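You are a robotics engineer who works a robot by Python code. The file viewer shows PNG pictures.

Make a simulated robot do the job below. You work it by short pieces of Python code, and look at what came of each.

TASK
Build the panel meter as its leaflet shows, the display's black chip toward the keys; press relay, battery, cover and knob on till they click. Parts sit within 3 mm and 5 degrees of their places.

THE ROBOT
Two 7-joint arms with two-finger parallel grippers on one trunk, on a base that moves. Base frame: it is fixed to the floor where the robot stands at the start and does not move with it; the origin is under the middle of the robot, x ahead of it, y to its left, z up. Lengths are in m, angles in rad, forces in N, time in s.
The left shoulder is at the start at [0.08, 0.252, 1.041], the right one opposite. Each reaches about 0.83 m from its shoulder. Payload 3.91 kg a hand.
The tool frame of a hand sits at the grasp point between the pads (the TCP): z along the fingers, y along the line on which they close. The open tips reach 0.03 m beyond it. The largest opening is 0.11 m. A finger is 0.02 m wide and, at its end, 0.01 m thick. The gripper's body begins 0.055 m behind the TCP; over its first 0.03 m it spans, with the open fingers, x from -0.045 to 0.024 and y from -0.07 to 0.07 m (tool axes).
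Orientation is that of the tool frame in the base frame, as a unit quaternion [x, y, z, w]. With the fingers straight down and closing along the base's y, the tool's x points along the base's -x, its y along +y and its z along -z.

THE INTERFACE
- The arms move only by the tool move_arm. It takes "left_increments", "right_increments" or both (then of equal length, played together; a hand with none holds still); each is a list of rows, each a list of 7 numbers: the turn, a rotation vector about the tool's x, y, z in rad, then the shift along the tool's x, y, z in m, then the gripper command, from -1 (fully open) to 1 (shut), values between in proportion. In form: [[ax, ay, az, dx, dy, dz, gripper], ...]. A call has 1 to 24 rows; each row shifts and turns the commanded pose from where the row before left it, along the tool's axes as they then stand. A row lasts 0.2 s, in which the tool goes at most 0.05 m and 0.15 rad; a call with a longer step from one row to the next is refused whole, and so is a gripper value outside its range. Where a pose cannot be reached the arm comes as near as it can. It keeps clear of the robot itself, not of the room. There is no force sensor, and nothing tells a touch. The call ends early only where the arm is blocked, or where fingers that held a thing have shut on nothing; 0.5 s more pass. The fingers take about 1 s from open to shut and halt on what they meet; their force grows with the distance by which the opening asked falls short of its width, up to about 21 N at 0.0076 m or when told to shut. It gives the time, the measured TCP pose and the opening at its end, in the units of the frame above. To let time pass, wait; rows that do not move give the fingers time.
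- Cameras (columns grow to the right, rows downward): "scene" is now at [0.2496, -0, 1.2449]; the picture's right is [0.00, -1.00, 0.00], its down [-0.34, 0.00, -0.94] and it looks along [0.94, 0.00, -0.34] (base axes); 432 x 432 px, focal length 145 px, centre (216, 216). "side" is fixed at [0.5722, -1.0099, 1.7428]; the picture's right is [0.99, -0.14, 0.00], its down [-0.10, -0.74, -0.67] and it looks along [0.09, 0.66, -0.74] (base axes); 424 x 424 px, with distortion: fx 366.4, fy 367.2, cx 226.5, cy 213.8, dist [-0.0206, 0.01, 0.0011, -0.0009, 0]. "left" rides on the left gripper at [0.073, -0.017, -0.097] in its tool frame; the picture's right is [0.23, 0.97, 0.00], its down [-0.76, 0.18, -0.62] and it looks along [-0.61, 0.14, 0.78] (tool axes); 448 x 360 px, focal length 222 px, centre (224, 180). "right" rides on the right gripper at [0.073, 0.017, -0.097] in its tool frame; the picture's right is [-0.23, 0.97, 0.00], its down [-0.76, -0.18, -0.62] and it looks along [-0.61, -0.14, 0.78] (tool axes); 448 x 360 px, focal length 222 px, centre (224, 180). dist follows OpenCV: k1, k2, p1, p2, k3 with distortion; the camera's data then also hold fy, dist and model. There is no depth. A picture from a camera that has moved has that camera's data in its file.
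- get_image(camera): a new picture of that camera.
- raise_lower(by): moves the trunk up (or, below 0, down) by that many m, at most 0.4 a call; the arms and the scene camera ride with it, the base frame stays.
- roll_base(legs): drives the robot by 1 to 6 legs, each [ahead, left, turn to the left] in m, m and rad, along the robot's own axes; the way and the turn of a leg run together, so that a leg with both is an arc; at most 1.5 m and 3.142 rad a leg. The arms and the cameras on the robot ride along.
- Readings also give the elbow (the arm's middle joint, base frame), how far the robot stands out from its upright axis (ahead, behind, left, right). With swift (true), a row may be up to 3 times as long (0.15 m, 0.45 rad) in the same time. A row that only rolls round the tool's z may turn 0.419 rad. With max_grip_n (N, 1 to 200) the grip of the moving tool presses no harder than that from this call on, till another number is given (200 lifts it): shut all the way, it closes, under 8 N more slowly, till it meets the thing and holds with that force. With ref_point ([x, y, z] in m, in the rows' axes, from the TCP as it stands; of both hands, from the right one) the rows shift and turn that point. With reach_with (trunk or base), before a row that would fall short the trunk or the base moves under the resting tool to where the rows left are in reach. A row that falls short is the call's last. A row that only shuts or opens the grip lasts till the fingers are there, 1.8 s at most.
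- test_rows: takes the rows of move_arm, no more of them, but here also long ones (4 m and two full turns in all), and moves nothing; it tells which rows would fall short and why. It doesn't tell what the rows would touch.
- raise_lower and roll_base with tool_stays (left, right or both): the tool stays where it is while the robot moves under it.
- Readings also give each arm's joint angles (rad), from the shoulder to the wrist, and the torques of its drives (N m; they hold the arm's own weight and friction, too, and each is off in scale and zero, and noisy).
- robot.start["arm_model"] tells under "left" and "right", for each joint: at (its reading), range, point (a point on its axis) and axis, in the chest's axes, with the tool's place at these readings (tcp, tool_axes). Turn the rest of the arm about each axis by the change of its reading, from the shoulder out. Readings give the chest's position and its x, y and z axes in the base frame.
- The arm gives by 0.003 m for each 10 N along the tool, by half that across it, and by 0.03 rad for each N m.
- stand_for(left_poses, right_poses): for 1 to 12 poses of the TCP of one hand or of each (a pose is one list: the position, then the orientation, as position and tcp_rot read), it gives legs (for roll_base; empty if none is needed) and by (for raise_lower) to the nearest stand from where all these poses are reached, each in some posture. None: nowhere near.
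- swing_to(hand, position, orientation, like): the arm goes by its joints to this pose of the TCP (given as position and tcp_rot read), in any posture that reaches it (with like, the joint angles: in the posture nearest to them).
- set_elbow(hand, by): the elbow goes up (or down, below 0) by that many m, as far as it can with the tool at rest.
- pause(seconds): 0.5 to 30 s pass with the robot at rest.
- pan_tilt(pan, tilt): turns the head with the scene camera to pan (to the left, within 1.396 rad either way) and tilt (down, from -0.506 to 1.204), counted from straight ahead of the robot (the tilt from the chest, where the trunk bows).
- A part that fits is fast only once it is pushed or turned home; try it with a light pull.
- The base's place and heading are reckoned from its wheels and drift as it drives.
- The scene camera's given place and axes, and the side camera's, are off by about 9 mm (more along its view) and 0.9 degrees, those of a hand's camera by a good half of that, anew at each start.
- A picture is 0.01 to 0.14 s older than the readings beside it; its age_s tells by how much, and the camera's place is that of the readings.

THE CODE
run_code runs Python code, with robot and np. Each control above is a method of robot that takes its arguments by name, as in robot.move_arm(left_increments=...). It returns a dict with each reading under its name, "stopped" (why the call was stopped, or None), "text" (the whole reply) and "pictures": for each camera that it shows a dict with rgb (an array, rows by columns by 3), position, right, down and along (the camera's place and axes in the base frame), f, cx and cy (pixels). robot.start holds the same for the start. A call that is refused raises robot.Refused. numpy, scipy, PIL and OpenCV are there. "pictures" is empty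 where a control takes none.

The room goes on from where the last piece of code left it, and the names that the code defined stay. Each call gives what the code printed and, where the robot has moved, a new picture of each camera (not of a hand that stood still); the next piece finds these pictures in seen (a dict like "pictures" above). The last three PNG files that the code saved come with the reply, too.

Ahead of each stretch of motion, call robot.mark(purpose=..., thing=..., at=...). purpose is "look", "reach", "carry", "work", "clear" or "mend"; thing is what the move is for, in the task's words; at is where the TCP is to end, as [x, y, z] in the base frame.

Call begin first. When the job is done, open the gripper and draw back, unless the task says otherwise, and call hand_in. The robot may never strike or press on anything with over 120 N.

Request:
begin()

```text
The code runs in /workdir/runs/start0.
t: 0.0
left_position: [0.3612, -0.0561, 1.1876]
left_tcp_rot: [0.0, 1.0, 0.0, 0.001]
left_gripper_width: 0.1101
left_joint angles: [2.749, -0.016, -1.187, 1.363, -1.011, 1.993, -1.522]
left_joint torques: [12.75, 3.81, 5.85, -3.15, -0.02, 0.08, -0.07]
left_elbow: [0.3494, 0.2202, 1.2381]
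right_position: [0.3142, -0.3548, 1.0952]
right_tcp_rot: [-0.001, 1.0, 0.0, 0.0]
right_gripper_width: 0.11
right_joint angles: [0.752, 2.053, 0.452, 2.169, 2.328, -1.754, 0.745]
right_joint torques: [5.95, 10.81, 5.4, -4.51, 0.08, 0.07, 0.18]
right_elbow: [0.0797, -0.5398, 1.2079]
trunk travel left (down, up): [-0.303, 0.212]
robot x, y, heading: [-0.0027, -0.001, -0.005]
stands out: [0.433, 0.315, 0.315, 0.621]
chest position: [0.064, -0.0001, 1.0524]
chest axes: [[0.8342, 0.0, -0.5514], [0.0, 1.0, 0.0], [0.5514, 0.0, 0.8342]]
head pan, tilt: [0.0, 0.351]
at 0 s; pictures: scene, right, left, side
```

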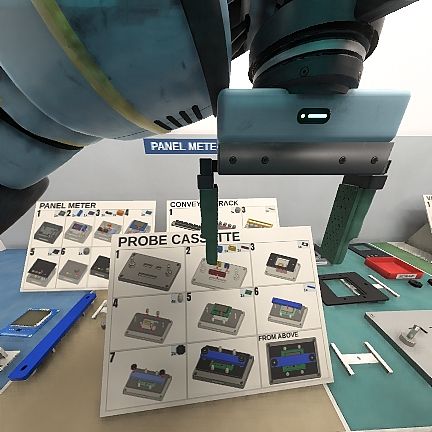

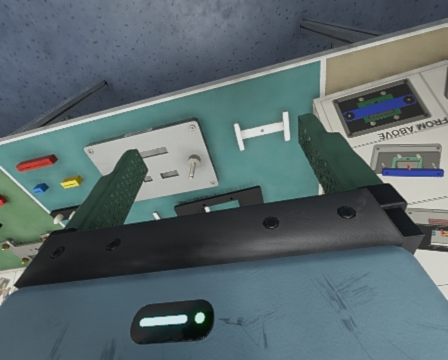

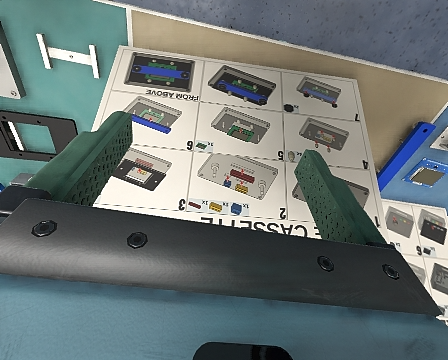

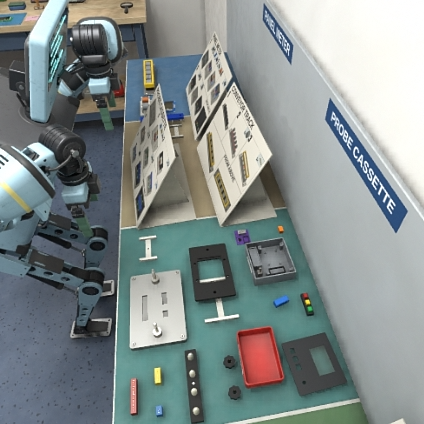

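```python
from PIL import Image
import cv2, json
print(robot.start.keys())
P=robot.start['pictures']
for k,v in P.items():
    print(k,{a:(b if a!='rgb' else b.shape) for a,b in v.items()})
def save(img,name,scale=1,box=None):
    a=img['rgb'] if isinstance(img,dict) else img
    a=np.asarray(a,dtype=np.uint8)
    if box is not None:
        a=a[box[1]:box[3],box[0]:box[2]]
    a=cv2.resize(a,None,fx=scale,fy=scale,interpolation=cv2.INTER_CUBIC)
    Image.fromarray(a).save(name)
save(P['scene'],'a.png',2.5)
save(P['side'],'b.png',2.5)
print(robot.start['arm_model'])
print([m for m in dir(robot) if not m.startswith('_')])
```

```text
dict_keys(['stopped', 'text', 't', 'left_position', 'left_tcp_rot', 'left_gripper_width', 'left_joint angles', 'left_joint torques', 'left_elbow', 'right_position', 'right_tcp_rot', 'right_gripper_width', 'right_joint angles', 'right_joint torques', 'right_elbow', 'trunk travel left (down, up)', 'robot x, y, heading', 'stands out', 'chest position', 'chest axes', 'head pan, tilt', 'pictures', 'arm_model'])
scene {'position': array([ 0.2496, -0.    ,  1.2449]), 'right': array([ 0., -1.,  0.]), 'down': array([-0.3429,  0.    , -0.9394]), 'along': array([ 0.9394,  0.    , -0.3429]), 'f': 144.8, 'cx': 216.0, 'cy': 216.0, 'age_s': 0.023, 'rgb': (432, 432, 3)}
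right {'position': array([ 0.24 , -0.337,  1.192]), 'right': array([0.2277, 0.9737, 0.0015]), 'down': array([ 0.7603, -0.1787,  0.6245]), 'along': array([ 0.6083, -0.1411, -0.7811]), 'f': 222.0, 'cx': 224.0, 'cy': 180.0, 'age_s': 0.02, 'rgb': (360, 448, 3)}
left {'position': array([ 0.2864, -0.0737,  1.2843]), 'right': array([-2.281e-01,  9.736e-01,  3.000e-04]), 'down': array([0.7623, 0.1783, 0.6221]), 'along': array([ 0.6057,  0.1421, -0.7829]), 'f': 222.0, 'cx': 224.0, 'cy': 180.0, 'age_s': 0.017, 'rgb': (360, 448, 3)}
side {'position': array([ 0.5722, -1.0099,  1.7428]), 'right': array([ 0.9908, -0.135 ,  0.    ]), 'down': array([-0.1002, -0.7356, -0.67  ]), 'along': array([ 0.0904,  0.6639, -0.7424]), 'f': 366.4, 'cx': 226.5, 'cy': 213.8, 'fy': 367.2, 'dist': array([-0.0206,  0.01  ,  0.0011, -0.0009,  0.    ]), 'model': 'radial', 'age_s': 0.041, 'rgb': (424, 424, 3)}
{'left': {'at': [2.74837, -0.01606, -1.18752, 1.36328, -1.01089, 1.99282, -1.52123], 'range': [[-1.15192, 2.96706], [-0.40143, 2.56563], [-2.56563, 2.56563], [0.03491, 2.51327], [-2.86234, 2.86234], [-2.00713, 2.00713], [-3.00197, 3.00197]], 'point': [[0.02, 0.182, 0.0], [0.02, 0.252, 0.0], [0.0582, 0.2504, 0.0922], [0.137, 0.2188, 0.3113], [0.1244, 0.1346, 0.3687], [0.0691, -0.0557, 0.4349], [0.0994, -0.0558, 0.3891]], 'axis': [[0.0, -1.0, 0.0], [-0.9237, 0.0, 0.3831], [-0.3831, 0.0161, -0.9236], [0.8544, -0.3739, -0.3609], [0.2646, 0.9108, -0.317], [0.8327, -0.05, 0.5515], [-0.5521, 0.0009, 0.8337]], 'slides': [False, False, False, False, False, False, False], 'tcp': [0.174, -0.0559, 0.2765], 'tool_axes': [[-0.8337, 0.0004, -0.5521], [0.0009, 1.0, -0.0005], [0.5521, -0.0009, -0.8337]]}, 'right': {'at': [0.75224, 2.05181, 0.45134, 2.16979, 2.32897, -1.75336, 0.74508], 'range': [[-1.15192, 2.96706], [-0.40143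, 2.56563], [-2.56563, 2.56563], [0.03491, 2.51327], [-2.86234, 2.86234], [-2.00713, 2.00713], [-3.00197, 3.00197]], 'point': [[0.02, -0.182, 0.0], [0.02, -0.252, 0.0], [-0.0116, -0.3405, 0.0337], [-0.0734, -0.541, 0.1394], [-0.0252, -0.494, 0.217], [0.0798, -0.3548, 0.332], [0.1102, -0.3548, 0.2862]], 'axis': [[0.0, -1.0, 0.0], [-0.7302, 0.0, -0.6833], [-0.3162, -0.8865, 0.3379], [-0.8635, 0.4164, 0.2845], [0.5027, 0.6665, 0.5505], [0.565, -0.7353, 0.3743], [0.5521, -0.0002, -0.8338]], 'slides': [False, False, False, False, False, False, False], 'tcp': [0.1847, -0.3548, 0.1736], 'tool_axes': [[-0.8338, 0.0005, -0.5521], [0.0005, 1.0, 0.0001], [0.5521, -0.0002, -0.8338]]}}
['Refused', 'start']
at 0 s; pictures: a.png, b.png
```

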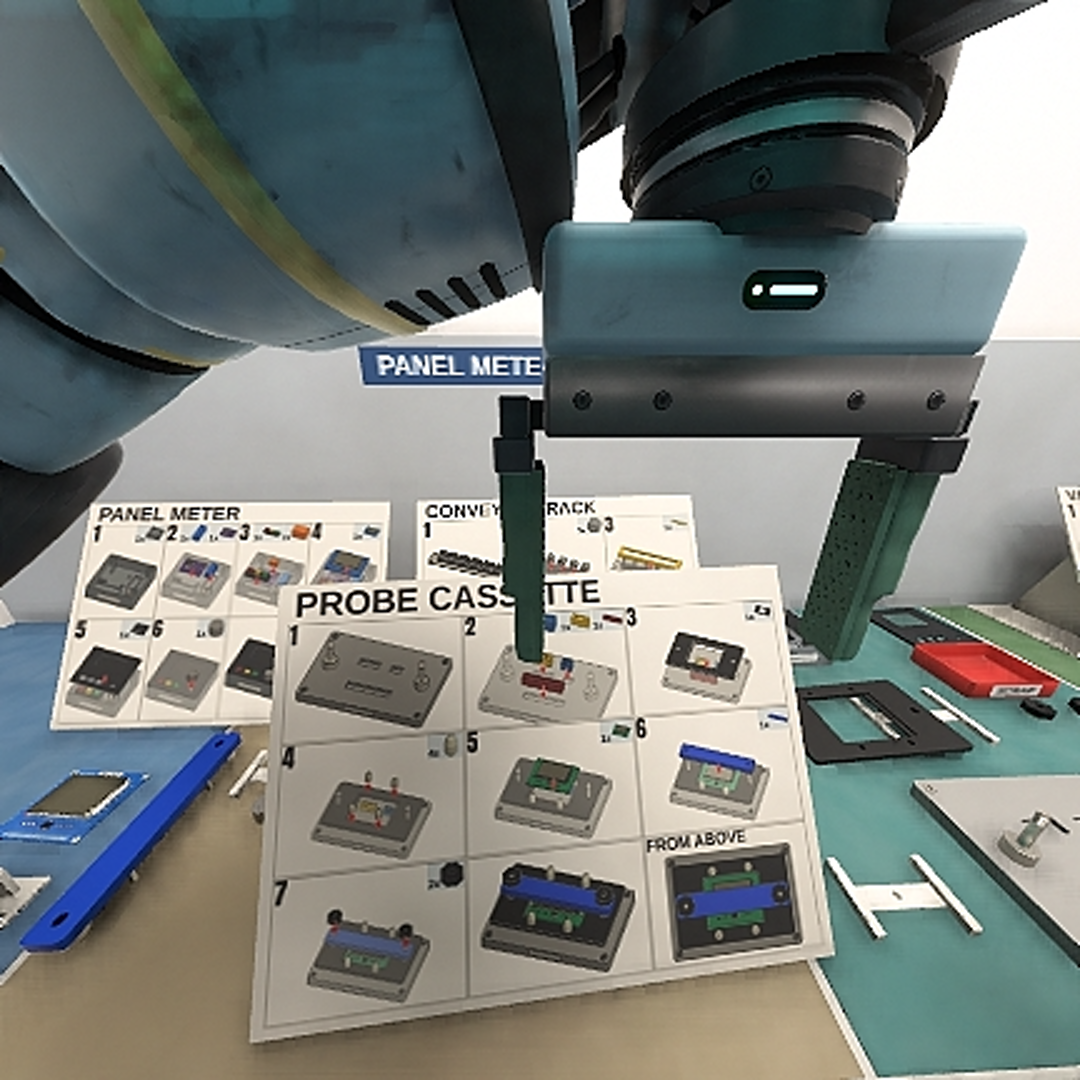

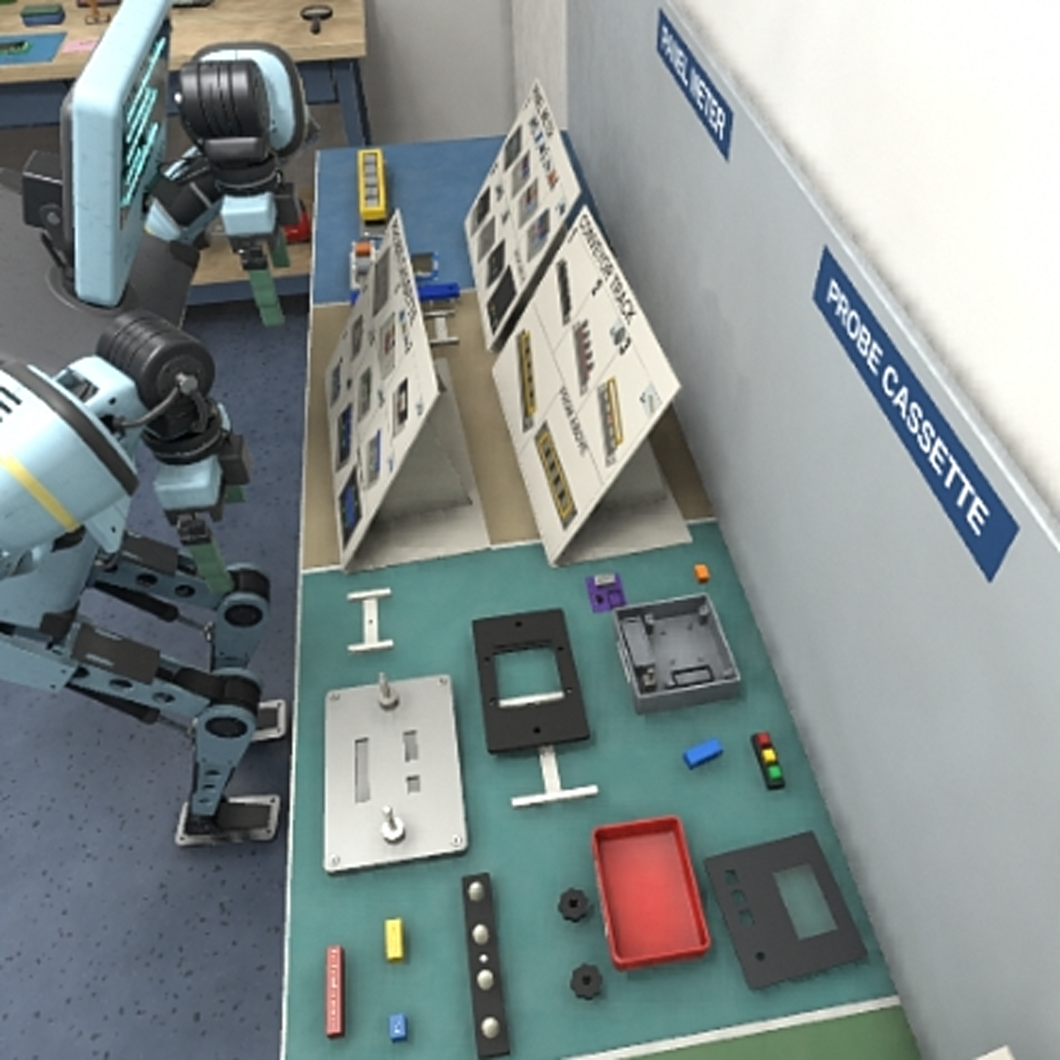

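```python
def grab(cam,n=1):
    ims=[]
    for i in range(n):
        r=robot.get_image(camera=cam)
        p=r['pictures'][cam]
        ims.append(np.asarray(p['rgb'],dtype=np.float32))
    p=dict(p); p['rgb']=np.clip(np.mean(ims,0)+0.5,0,255).astype(np.uint8)
    return p
r=robot.get_image(camera='scene'); print(r.keys()); print(r['text'])
sc=grab('scene',8); sd=grab('side',8)
save(sc,'a.png',7,(10,190,170,330))
save(sd,'b.png',6,(190,215,360,405))
save(sd,'c.png',7,(115,20,255,160))
```

```text
dict_keys(['stopped', 'text', 'taken', 'pictures'])
taken
at 0 s; pictures: a.png, b.png, c.png
```

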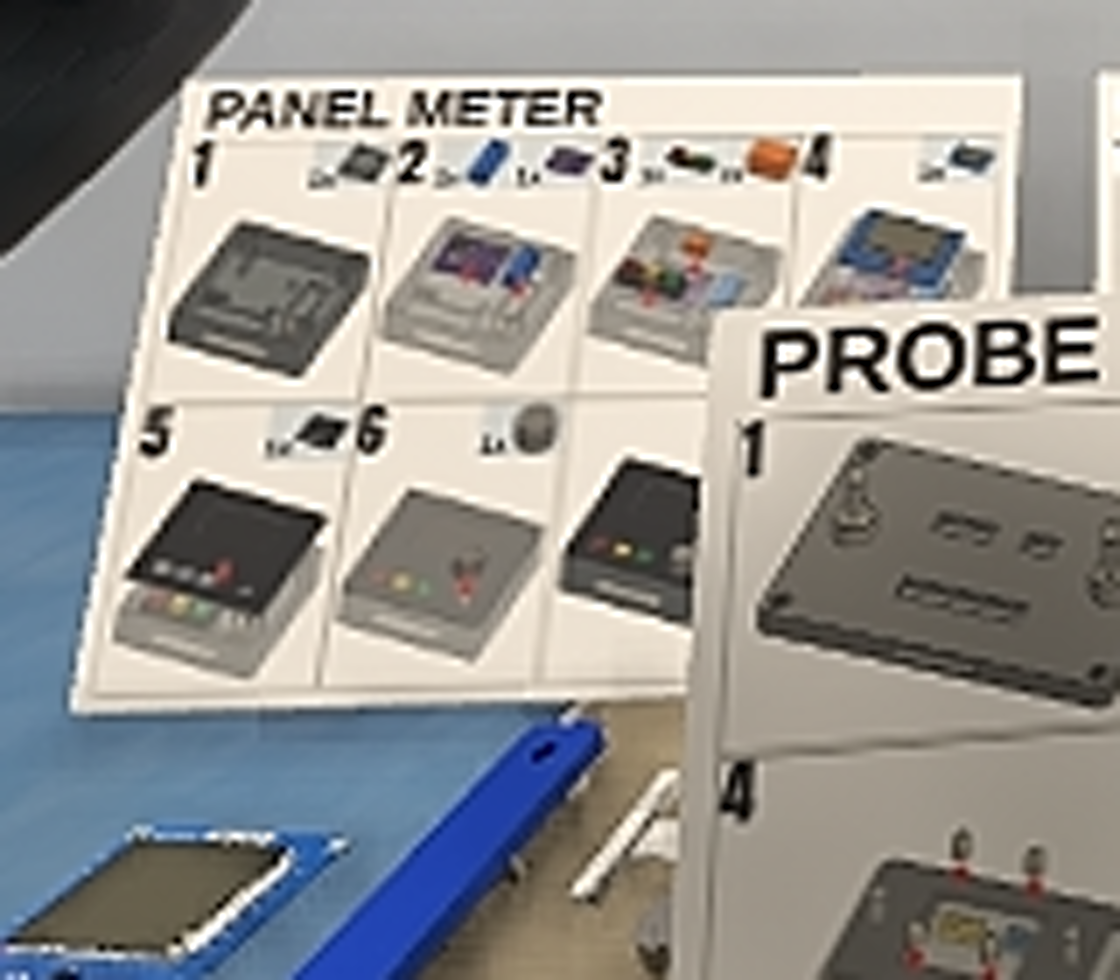

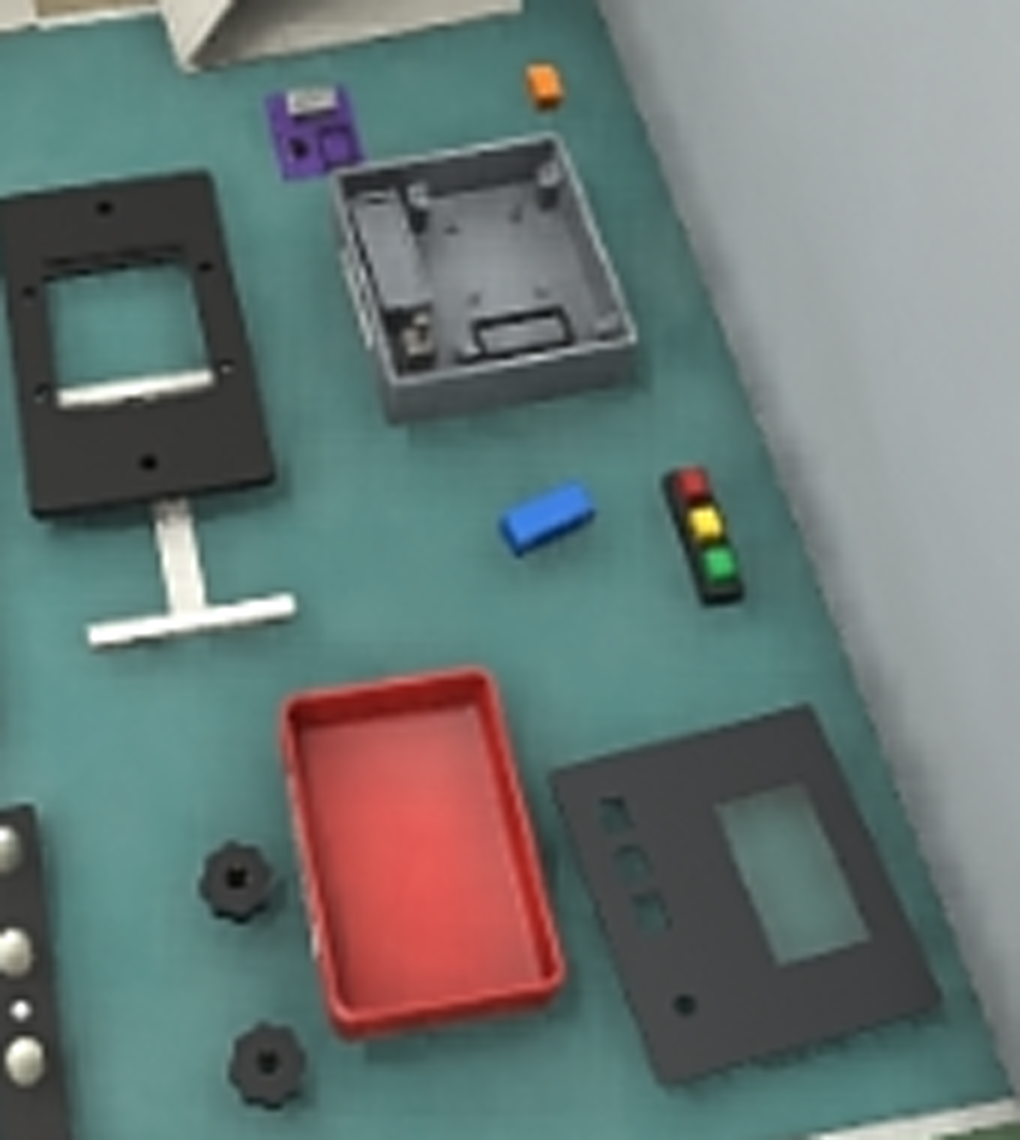

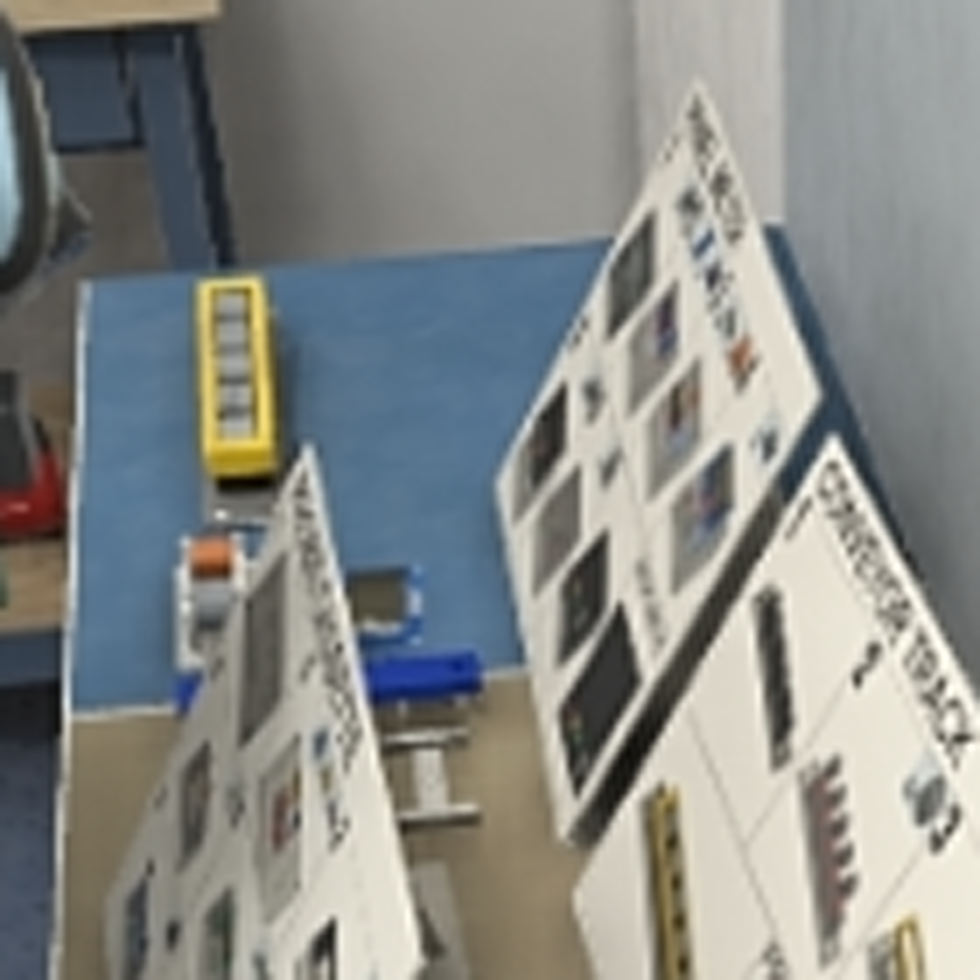

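```python
from scipy.spatial.transform import Rotation as Rot
def ray(p,u,v):
    f=p['f']; fy=p.get('fy',f)
    if 'dist' in p and p['dist'] is not None:
        K=np.array([[f,0,p['cx']],[0,fy,p['cy']],[0,0,1.]])
        x,y=cv2.undistortPoints(np.array([[[u,v]]],float),K,np.array(p['dist'],float))[0,0]
    else:
        x=(u-p['cx'])/f; y=(v-p['cy'])/fy
    d=np.array(p['along'])+x*np.array(p['right'])+y*np.array(p['down'])
    return np.array(p['position'],float),d/np.linalg.norm(d)
def onz(p,u,v,z):
    o,d=ray(p,u,v); return o+d*(z-o[2])/d[2]
def proj(p,X):
    X=np.atleast_2d(X)-np.array(p['position'])
    x=X@p['right'];y=X@p['down'];z=X@p['along']
    x=x/z;y=y/z
    f=p['f']; fy=p.get('fy',f)
    if 'dist' in p and p['dist'] is not None:
        k1,k2,p1,p2,k3=p['dist']; r2=x*x+y*y; s=1+k1*r2+k2*r2*r2+k3*r2**3
        x,y=x*s+2*p1*x*y+p2*(r2+2*x*x), y*s+p1*(r2+2*y*y)+2*p2*x*y
    return np.stack([f*x+p['cx'],fy*y+p['cy']],-1)
def tri(obs):
    A=np.zeros((3,3));b=np.zeros(3);R=[]
    for p,u,v in obs:
        o,d=ray(p,u,v);M=np.eye(3)-np.outer(d,d);A+=M;b+=M@o;R.append((o,M))
    X=np.linalg.solve(A,b)
    return X,[round(float(np.linalg.norm(M@(X-o))),4) for o,M in R]
np.set_printoptions(precision=4,suppress=True,linewidth=160)
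lf=grab('left',8); rt=grab('right',8)
S0=dict(scene=sc,side=sd,left=lf,right=rt)
save(lf,'a.png',2.5);save(rt,'b.png',2.5)
print(tri([(sc,362,358),(sd,148,248),(lf,68,55),(rt,262,130)]))
print(tri([(sc,362,358),(sd,148,248)]),tri([(lf,68,55),(rt,262,130)]))
print(tri([(sc,365,313),(sd,181,270),(rt,218,184)]))
```

```text
(array([ 0.4242, -0.3152,  0.8495]), [0.0131, 0.0025, 0.0099, 0.0071])
(array([ 0.4319, -0.3155,  0.8512]), [0.0057, 0.0057]) (array([ 0.4117, -0.3135,  0.8608]), [0.0005, 0.0005])
(array([ 0.5235, -0.4117,  0.8522]), [0.0105, 0.0019, 0.0093])
at 0 s; pictures: a.png, b.png
```

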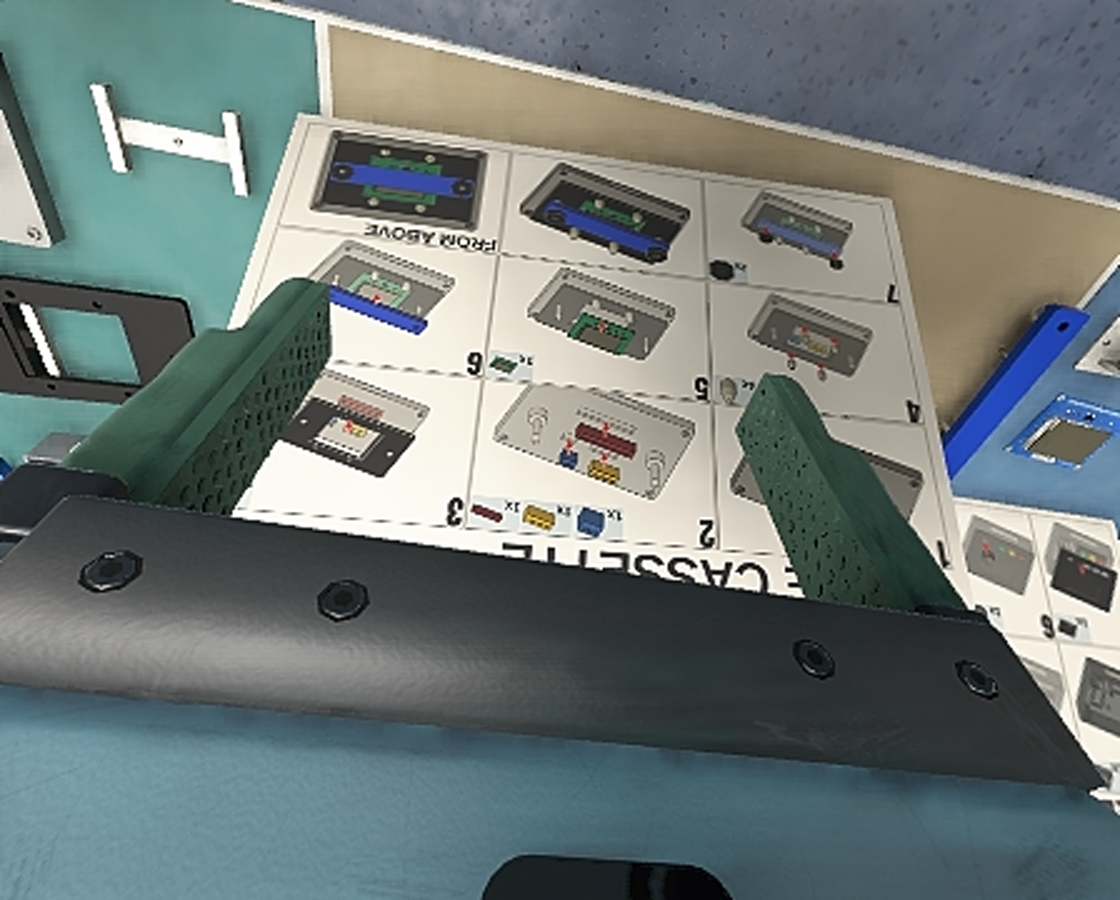

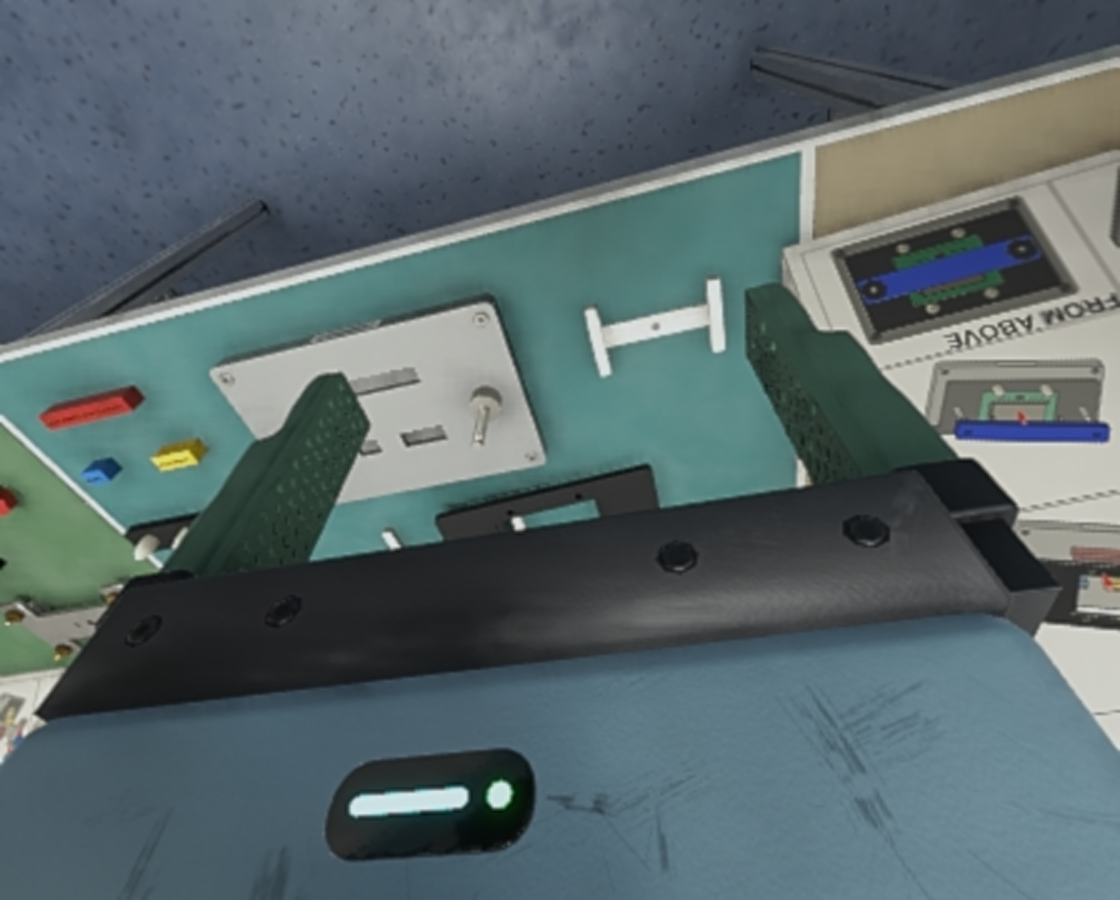

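```python
ZT=0.85
def s6(x,y): return (190+(x+.5)/6-.5,215+(y+.5)/6-.5)
for n,(x,y),h in [('board',(315,135),.003),('relay',(543,80),.012),('hFL',(335,172),.035),('hBL',(555,135),.035),('hBR',(635,340),.035),('hFR',(388,380),.035),('batt',(547,512),.012),('keys',(705,530),.01),('cFL',(552,773),.01),('cBL',(808,703),.01),('cBR',(943,1003),.01),('cFR',(665,1085),.01),('wall',(600,0),0),('wall2',(1015,1090),0),('leaf',(520,8),0),('leaf',(190,70),0)]:
    print(n,onz(sd,*s6(x,y),ZT+h))
print('disp',onz(sc,29,320,ZT),'knob?',onz(sc,103,325,ZT+.005))
print('leaflet bl',onz(sc,20,292,ZT),onz(sd,186,89,ZT),'br',onz(sd,196,140,ZT))
print('leaflet tl',tri([(sc,36,201),(sd,214,31)]),'tr',tri([(sc,156,200),(sd,232,77)]))
print('probe leaflet tl',tri([(sc,112,234),(sd,159,83)]),'tr',tri([(sc,311,226),(sd,176,158)]),'bl',onz(sc,100,417,ZT),'br',onz(sc,333,382,ZT))
print('conv leaflet tl',tri([(sc,167,200),(sd,234,82)]),'tr',tri([(sc,276,198),(sd,272,154)]))
print('edge',onz(sd,120,230,ZT),onz(sd,113,420,ZT),onz(sd,126,60,ZT),onz(sd,226,52,ZT))
Q0=[0,1,0,0]
print(robot.stand_for(right_poses=[[0.78,-0.42,0.88]+Q0,[0.78,-0.68,0.88]+Q0,[0.83,-0.32,0.88]+Q0]))
print(robot.stand_for(left_poses=[[0.53,0.45,0.88]+Q0,[0.52,0.25,0.88]+Q0]))
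print(robot.stand_for(left_poses=[[0.78,-0.42,0.90]+Q0,[0.52,0.25,0.88]+Q0]))
print(robot.stand_for(left_poses=[[0.78,-0.42,0.90]+Q0],right_poses=[[0.78,-0.42,0.88]+Q0,[0.78,-0.68,0.88]+Q0,[0.83,-0.32,0.88]+Q0]))
```

```text
board [ 0.7153 -0.3166  0.853 ]
relay [ 0.8377 -0.3037  0.862 ]
hFL [ 0.7161 -0.3657  0.885 ]
hBL [ 0.8285 -0.3577  0.885 ]
hBR [ 0.8368 -0.4801  0.885 ]
hFR [ 0.7199 -0.4857  0.885 ]
batt [ 0.7815 -0.5486  0.862 ]
keys [ 0.8496 -0.5658  0.86  ]
cFL [ 0.7564 -0.6643  0.86  ]
cBL [ 0.8702 -0.6498  0.86  ]
cBR [ 0.8845 -0.7734  0.86  ]
cFR [ 0.7707 -0.7871  0.86  ]
wall [ 0.8854 -0.2428  0.85  ]
wall2 [ 0.9042 -0.8048  0.85  ]
leaf [ 0.8407 -0.2426  0.85  ]
leaf [ 0.6572 -0.262   0.85  ]
disp [0.5186 0.5012 0.85  ] knob? [0.5026 0.2898 0.855 ]
leaflet bl [0.6083 0.6394 0.85  ] [0.598  0.6053 0.85  ] br [0.6134 0.1998 0.85  ]
leaflet tl (array([0.737 , 0.6151, 1.1147]), [0.009, 0.009]) tr (array([0.758 , 0.2114, 1.1122]), [0.0093, 0.0093])
probe leaflet tl (array([0.5007, 0.1987, 1.1109]), [0.0057, 0.0057]) tr (array([ 0.5447, -0.2166,  1.1087]), [0.0054, 0.0054]) bl [0.3607 0.1921 0.85  ] br [ 0.4015 -0.2247  0.85  ]
conv leaflet tl (array([0.7597, 0.1728, 1.1126]), [0.0084, 0.0084]) tr (array([ 0.8049, -0.2381,  1.1123]), [0.0055, 0.0055])
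edge [ 0.3383 -0.2341  0.85  ] [ 0.3537 -0.7779  0.85  ] [0.3    0.9515 0.85  ] [0.8398 0.9731 0.85  ]
{'stopped': None, 'text': 'legs: [[0.15, -0.3, 0.0], [0.0, 0.0, 0.524]]\nby: 0.0', 'legs': [[0.15, -0.3, 0.0], [0.0, 0.0, 0.524]], 'by': 0.0, 'pictures': {}}
{'stopped': None, 'text': 'legs: []\nby: 0.0', 'legs': [], 'by': 0.0, 'pictures': {}}
{'stopped': None, 'text': 'legs: [[0.225, -0.45, 0.0]]\nby: 0.0', 'legs': [[0.225, -0.45, 0.0]], 'by': 0.0, 'pictures': {}}
{'stopped': None, 'text': 'legs: [[0.225, -0.375, 0.0]]\nby: 0.0', 'legs': [[0.225, -0.375, 0.0]], 'by': 0.0, 'pictures': {}}
at 0 s; pictures: scene, side
```

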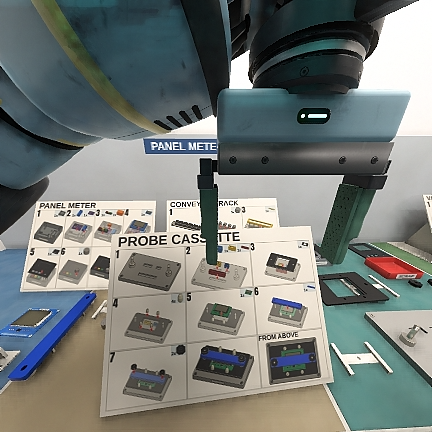

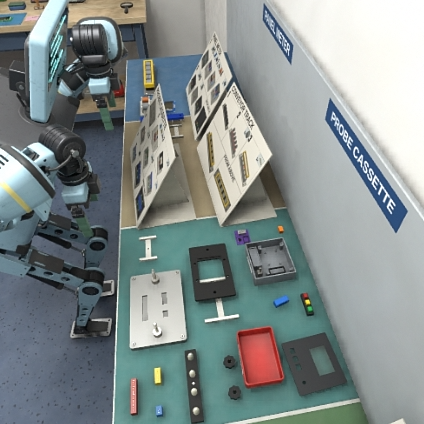

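```python
from scipy.spatial.transform import Slerp
from scipy.interpolate import CubicSpline
R0=Rot.from_quat([0,1,0,0])
def ori(yaw=0,pitch=0,roll=0):
    # pitch>0: fingers point ahead (+x before yaw)
    return Rot.from_euler('z',yaw,degrees=True)*Rot.from_euler('y',-pitch,degrees=True)*Rot.from_euler('x',roll,degrees=True)*R0
ST={'r':robot.start}
CMD={h:(np.array(robot.start[h+'_position']),Rot.from_quat(robot.start[h+'_tcp_rot'])) for h in('left','right')}
GR={'left':-1.,'right':-1.}
def gw(w): return float(np.clip(1-2*w/0.11,-1,1))
def meas(h,r=None):
    r=r or ST['r']; return np.array(r[h+'_position']),Rot.from_quat(r[h+'_tcp_rot'])
def plan(h,wps,step=0.04,astep=0.13,blend=0.04,start=None):
    # wps: list of (pos,rot or None,grip or None); returns list of poses with rounded corners
    p0,r0=start or CMD[h]
    Ps=[np.array(p0,float)];Rs=[r0];Gs=[GR[h]]
    for w in wps:
        Ps.append(np.array(w[0],float));Rs.append(w[1] if len(w)>1 and w[1] is not None else Rs[-1]);Gs.append(w[2] if len(w)>2 and w[2] is not None else Gs[-1])
    L=[max(np.linalg.norm(Ps[i+1]-Ps[i])/step,(Rs[i].inv()*Rs[i+1]).magnitude()/astep,1e-3) for i in range(len(Ps)-1)]
    T=np.r_[0,np.cumsum(L)]; n=int(np.ceil(T[-1]-1e-6)); ts=np.linspace(0,T[-1],n+1)[1:]
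    sl=Slerp(T,Rot.concatenate(Rs)); Ps=np.array(Ps)
    lin=lambda t:np.array([np.interp(t,T,Ps[:,k]) for k in range(3)])
    def pos(t):
        for i in range(1,len(T)-1):
            b=min(blend/step,L[i-1]/2,L[i]/2)
            if b>0 and abs(t-T[i])<b:
                s=(t-T[i]+b)/(2*b); return (1-s)**2*lin(T[i]-b)+2*s*(1-s)*Ps[i]+s*s*lin(T[i]+b)
        return lin(t)
    return [(pos(t),sl(min(t,T[-1])),float(np.interp(t,T,Gs))) for t in ts]
def rows_of(h,poses,start=None):
    p,r=start or CMD[h];rows=[]
    for q,s,g in poses:
        rows.append([float(x) for x in np.r_[(r.inv()*s).as_rotvec(),r.inv().apply(q-p),g]]);p,r=q,s
    return rows
def report(r,hs=('left','right')):
    print('t',r['t'],'stopped',r['stopped'],'base',r['robot x, y, heading'],'chest',r['chest position'])
    for h in hs:
        p,R=meas(h,r)
        print(h,p,'err mm',(p-CMD[h][0])*1e3,'rot err deg',np.degrees((R*CMD[h][1].inv()).as_rotvec()).round(2),'w',r[h+'_gripper_width'],'\n  elbow',r[h+'_elbow'],'q',r[h+'_joint angles'],'\n  tau',r[h+'_joint torques'])
def test(h,wps,**k):
    return robot.test_rows(**{h+'_increments':rows_of(h,plan(h,wps,**k))})['text']
def run(h,poses,quiet=False,**kw):
    for i in range(0,len(poses),24):
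        ch=poses[i:i+24]
        r=robot.move_arm(**{h+'_increments':rows_of(h,ch)},**kw)
        ST['r']=r;CMD[h]=(ch[-1][0],ch[-1][1]);GR[h]=ch[-1][2]
        if r['stopped']:
            print('STOPPED',r['text']);CMD[h]=meas(h);break
    if not quiet: report(r,(h,))
    return r
def go(h,wps,step=0.04,astep=0.13,blend=0.04,**kw):
    return run(h,plan(h,wps,step,astep,blend),**kw)
W=[((0.47,0.27,1.185),ori(0,15)),((0.60,0.40,1.12),ori(0,26))]
print(test('left',W))
print(test('left',W+[((0.52,0.5,0.98),ori(0,0)),((0.52,0.5,0.89),ori(0,0))]))
print(robot.start['left_position'],robot.start['left_tcp_rot'],robot.start['left_joint angles'],lf['position'].tolist(),lf['right'].tolist())
print('feet',onz(sd,72,335,0),onz(sd,111,333,0),onz(sd,114,282,0),'table legs',onz(rt,106,83,0),onz(rt,301,24,0))
save(sd,'a.png',4,(0,0,200,350))
save(sc,'b.png',8,(0,280,120,390))
save(lf,'c.png',9,(368,100,448,210))
```

```text
every row is in reach
every row is in reach
[0.3612, -0.0561, 1.1876] [0.0, 1.0, 0.0, 0.001] [2.749, -0.016, -1.187, 1.363, -1.011, 1.993, -1.522] [0.2864, -0.0737, 1.2843] [-0.2281, 0.9736, 0.0003]
feet [-0.0818 -0.1467  0.    ] [ 0.1092 -0.1618  0.    ] [0.1042 0.1333 0.    ] table legs [ 0.4152 -0.9931  0.    ] [ 0.3896 -0.022   0.    ]
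at 0 s; pictures: scene, side, a.png, b.png, c.png
```

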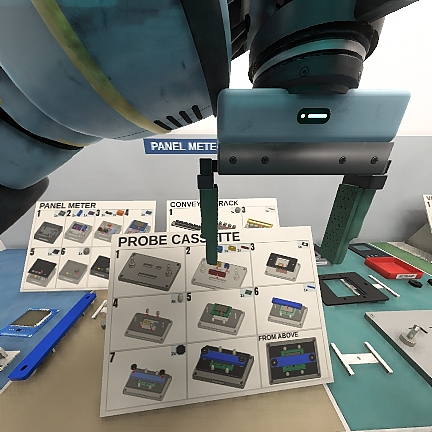

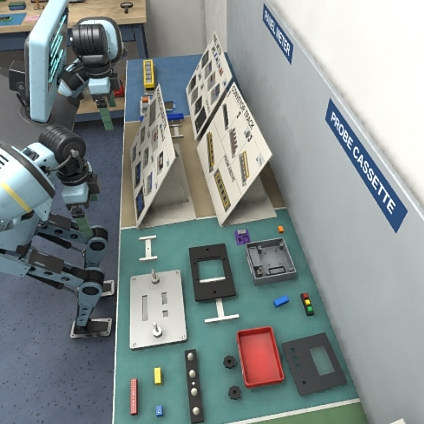

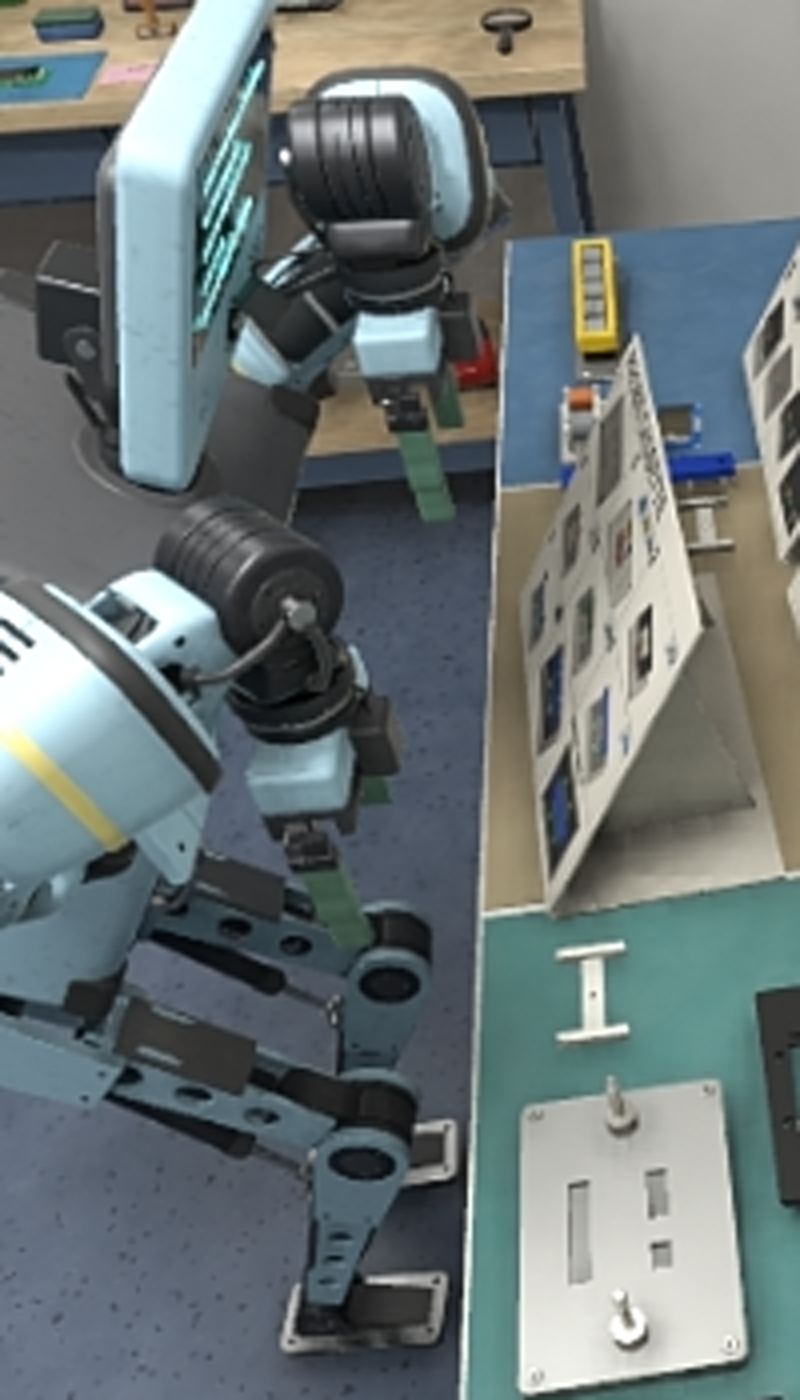

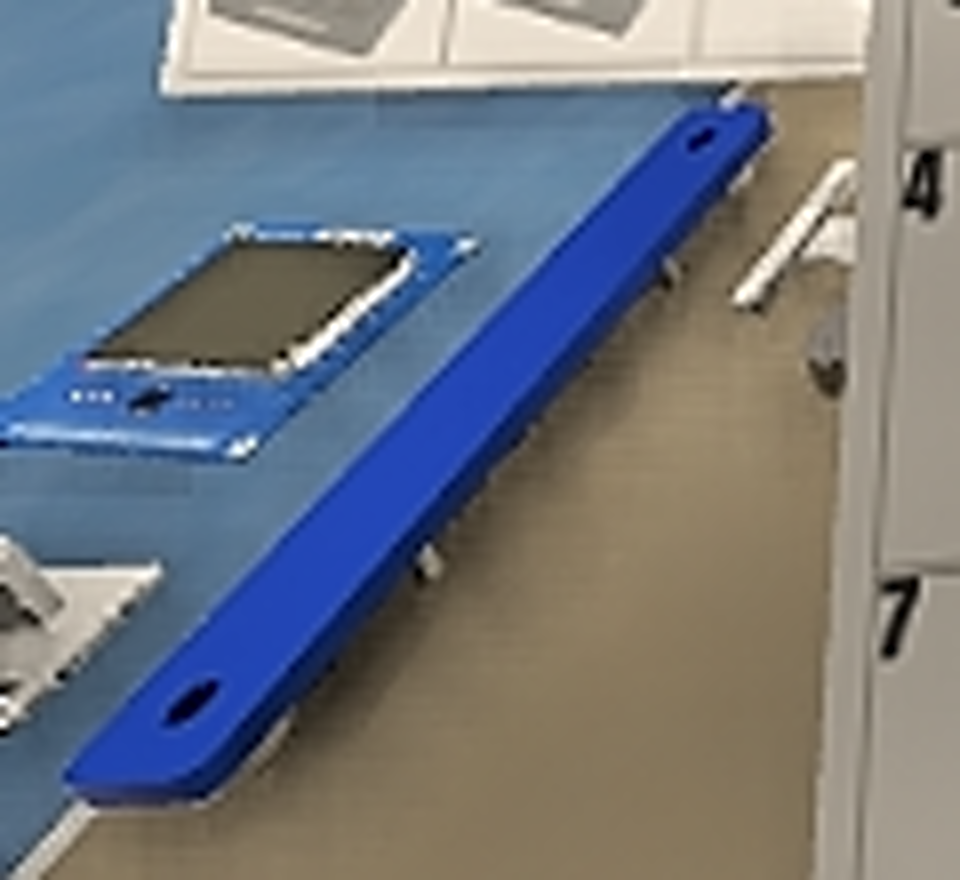

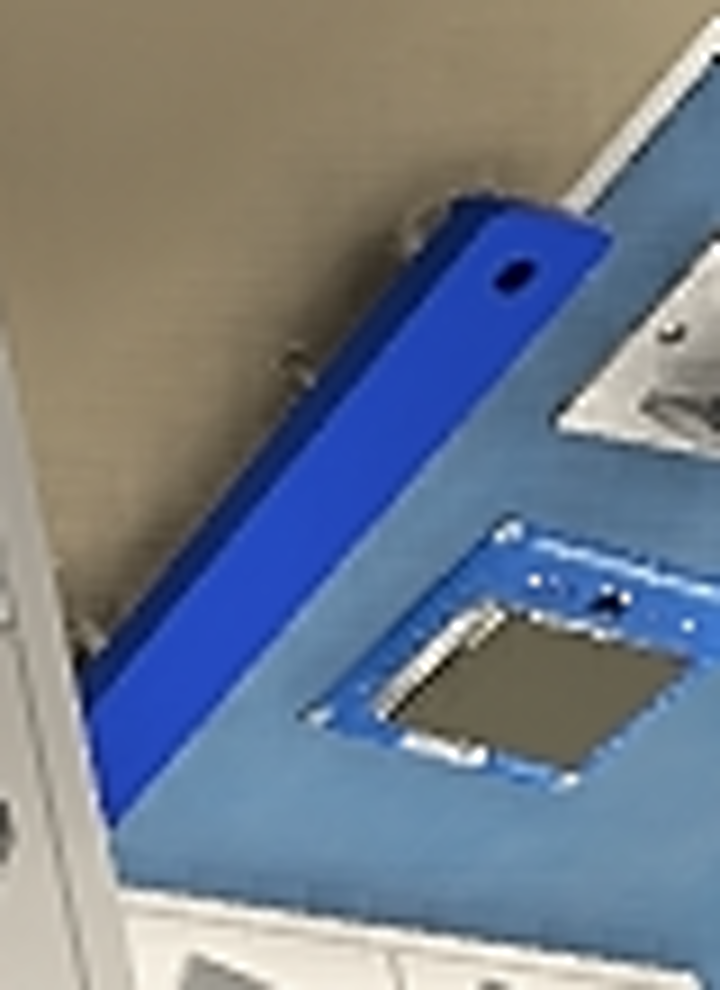

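```python
robot.mark(purpose='reach',thing='display',at=[0.51,0.49,0.89])
W=[((0.45,0.26,1.185),ori(0,14)),((0.59,0.43,1.11),ori(0,25))]
r=go('left',W,step=0.045,blend=0.12)
VIEWS={}
def snap(name,cam,n=6):
    p=grab(cam,n); p['cam']=cam
    if cam in('left','right'):
        p['tcp'],p['R']=meas(cam); p['w']=ST['r'][cam+'_gripper_width']; p['q']=ST['r'][cam+'_joint angles']; p['cmd']=CMD[cam]
    p['base']=ST['r']['robot x, y, heading']
    VIEWS[name]=p; return p
p=snap('L1','left')
save(p['rgb'][:250][::-1,::-1],'a.png',3.2)
s=snap('S1','scene');snap('D1','side')
```

```text
t 3.2 stopped None base [-0.0027, -0.001, -0.005] chest [0.063, -0.0013, 1.0527]
left [0.5908 0.4295 1.1078] err mm [ 0.8 -0.5 -2.2] rot err deg [-0.11  0.4  -0.02] w 0.1101 
  elbow [0.2655, 0.5197, 1.1181] q [2.543, 1.016, -1.389, 1.414, -1.614, 1.71, -2.747] 
  tau [14.01, -4.4, 7.21, -0.49, -0.28, -0.4, -0.01]
at 3 s; pictures: scene, left, side, a.png
```

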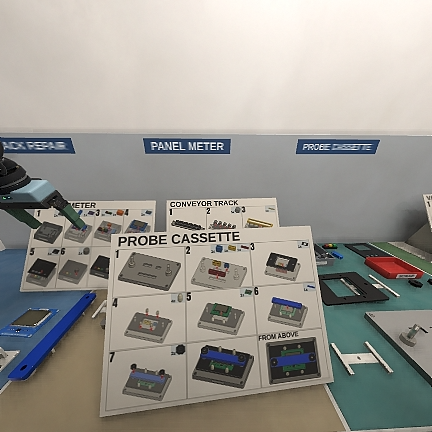

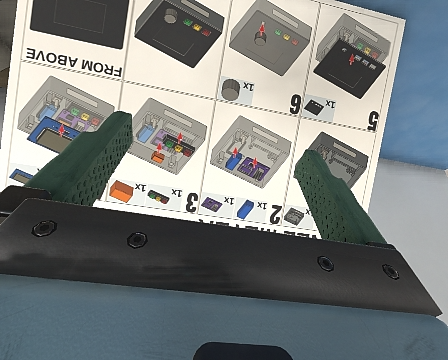

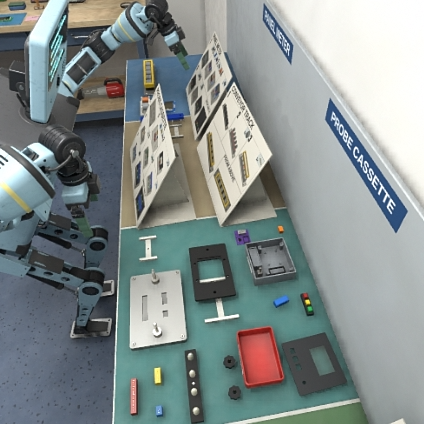

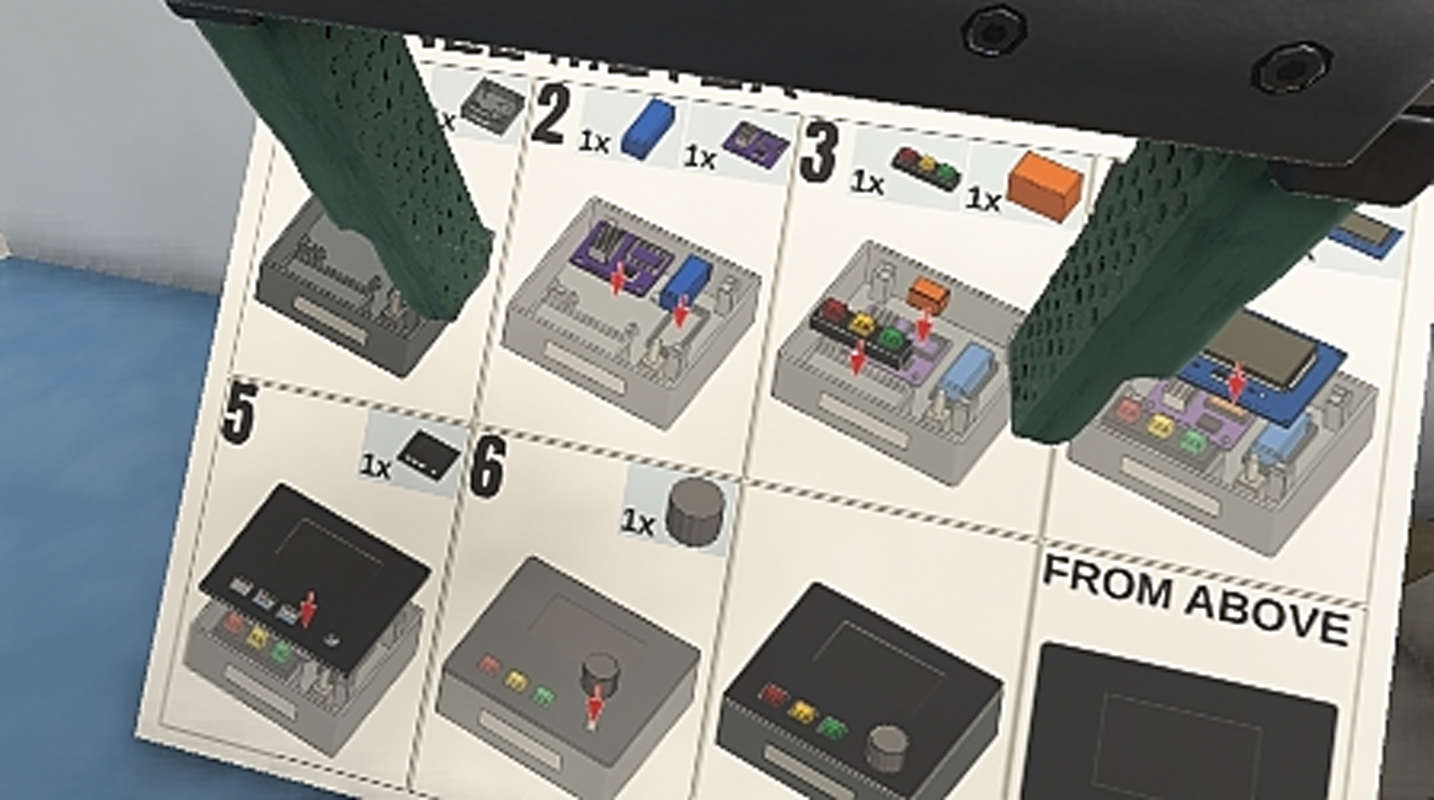

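```python
def crop(p,name,box,scale=8,flip=True,pts=None,lines=None,grid=0,gain=1,gamma=1):
    a=np.asarray(p['rgb'])[box[1]:box[3],box[0]:box[2]]
    a=np.clip(((a/255.)**gamma)*255*gain,0,255).astype(np.uint8)
    a=cv2.resize(a,None,fx=scale,fy=scale,interpolation=cv2.INTER_CUBIC).copy()
    T=lambda q:(int(round(((q[0]-box[0]+.5)*scale-.5)*16)),int(round(((q[1]-box[1]+.5)*scale-.5)*16)))
    if lines is not None:
        for l in lines:
            for i in range(len(l)-1): cv2.line(a,T(l[i]),T(l[i+1]),(255,0,0),1,cv2.LINE_AA,4)
    if pts is not None:
        for q in pts: cv2.circle(a,T(q),3*16,(255,255,0),1,cv2.LINE_AA,4)
    if grid:
        for x in range(-(-box[0]//grid)*grid,box[2],grid):
            X=int((x-box[0]+.5)*scale);cv2.line(a,(X,0),(X,8),(255,255,0),1);cv2.putText(a,str(x),(X-12,20),0,.4,(255,255,0),1)
        for y in range(-(-box[1]//grid)*grid,box[3],grid):
            Y=int((y-box[1]+.5)*scale);cv2.line(a,(0,Y),(8,Y),(255,255,0),1);cv2.putText(a,str(y),(10,Y+4),0,.4,(255,255,0),1)
    if flip: a=a[::-1,::-1]
    Image.fromarray(a).save(name)
crop(p,'a.png',(195,105,300,225),9)
crop(p,'b.png',(105,90,210,210),9)
crop(p,'c.png',(5,65,125,195),8)
```

```text
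at 3 s; pictures: a.png, b.png, c.png
```

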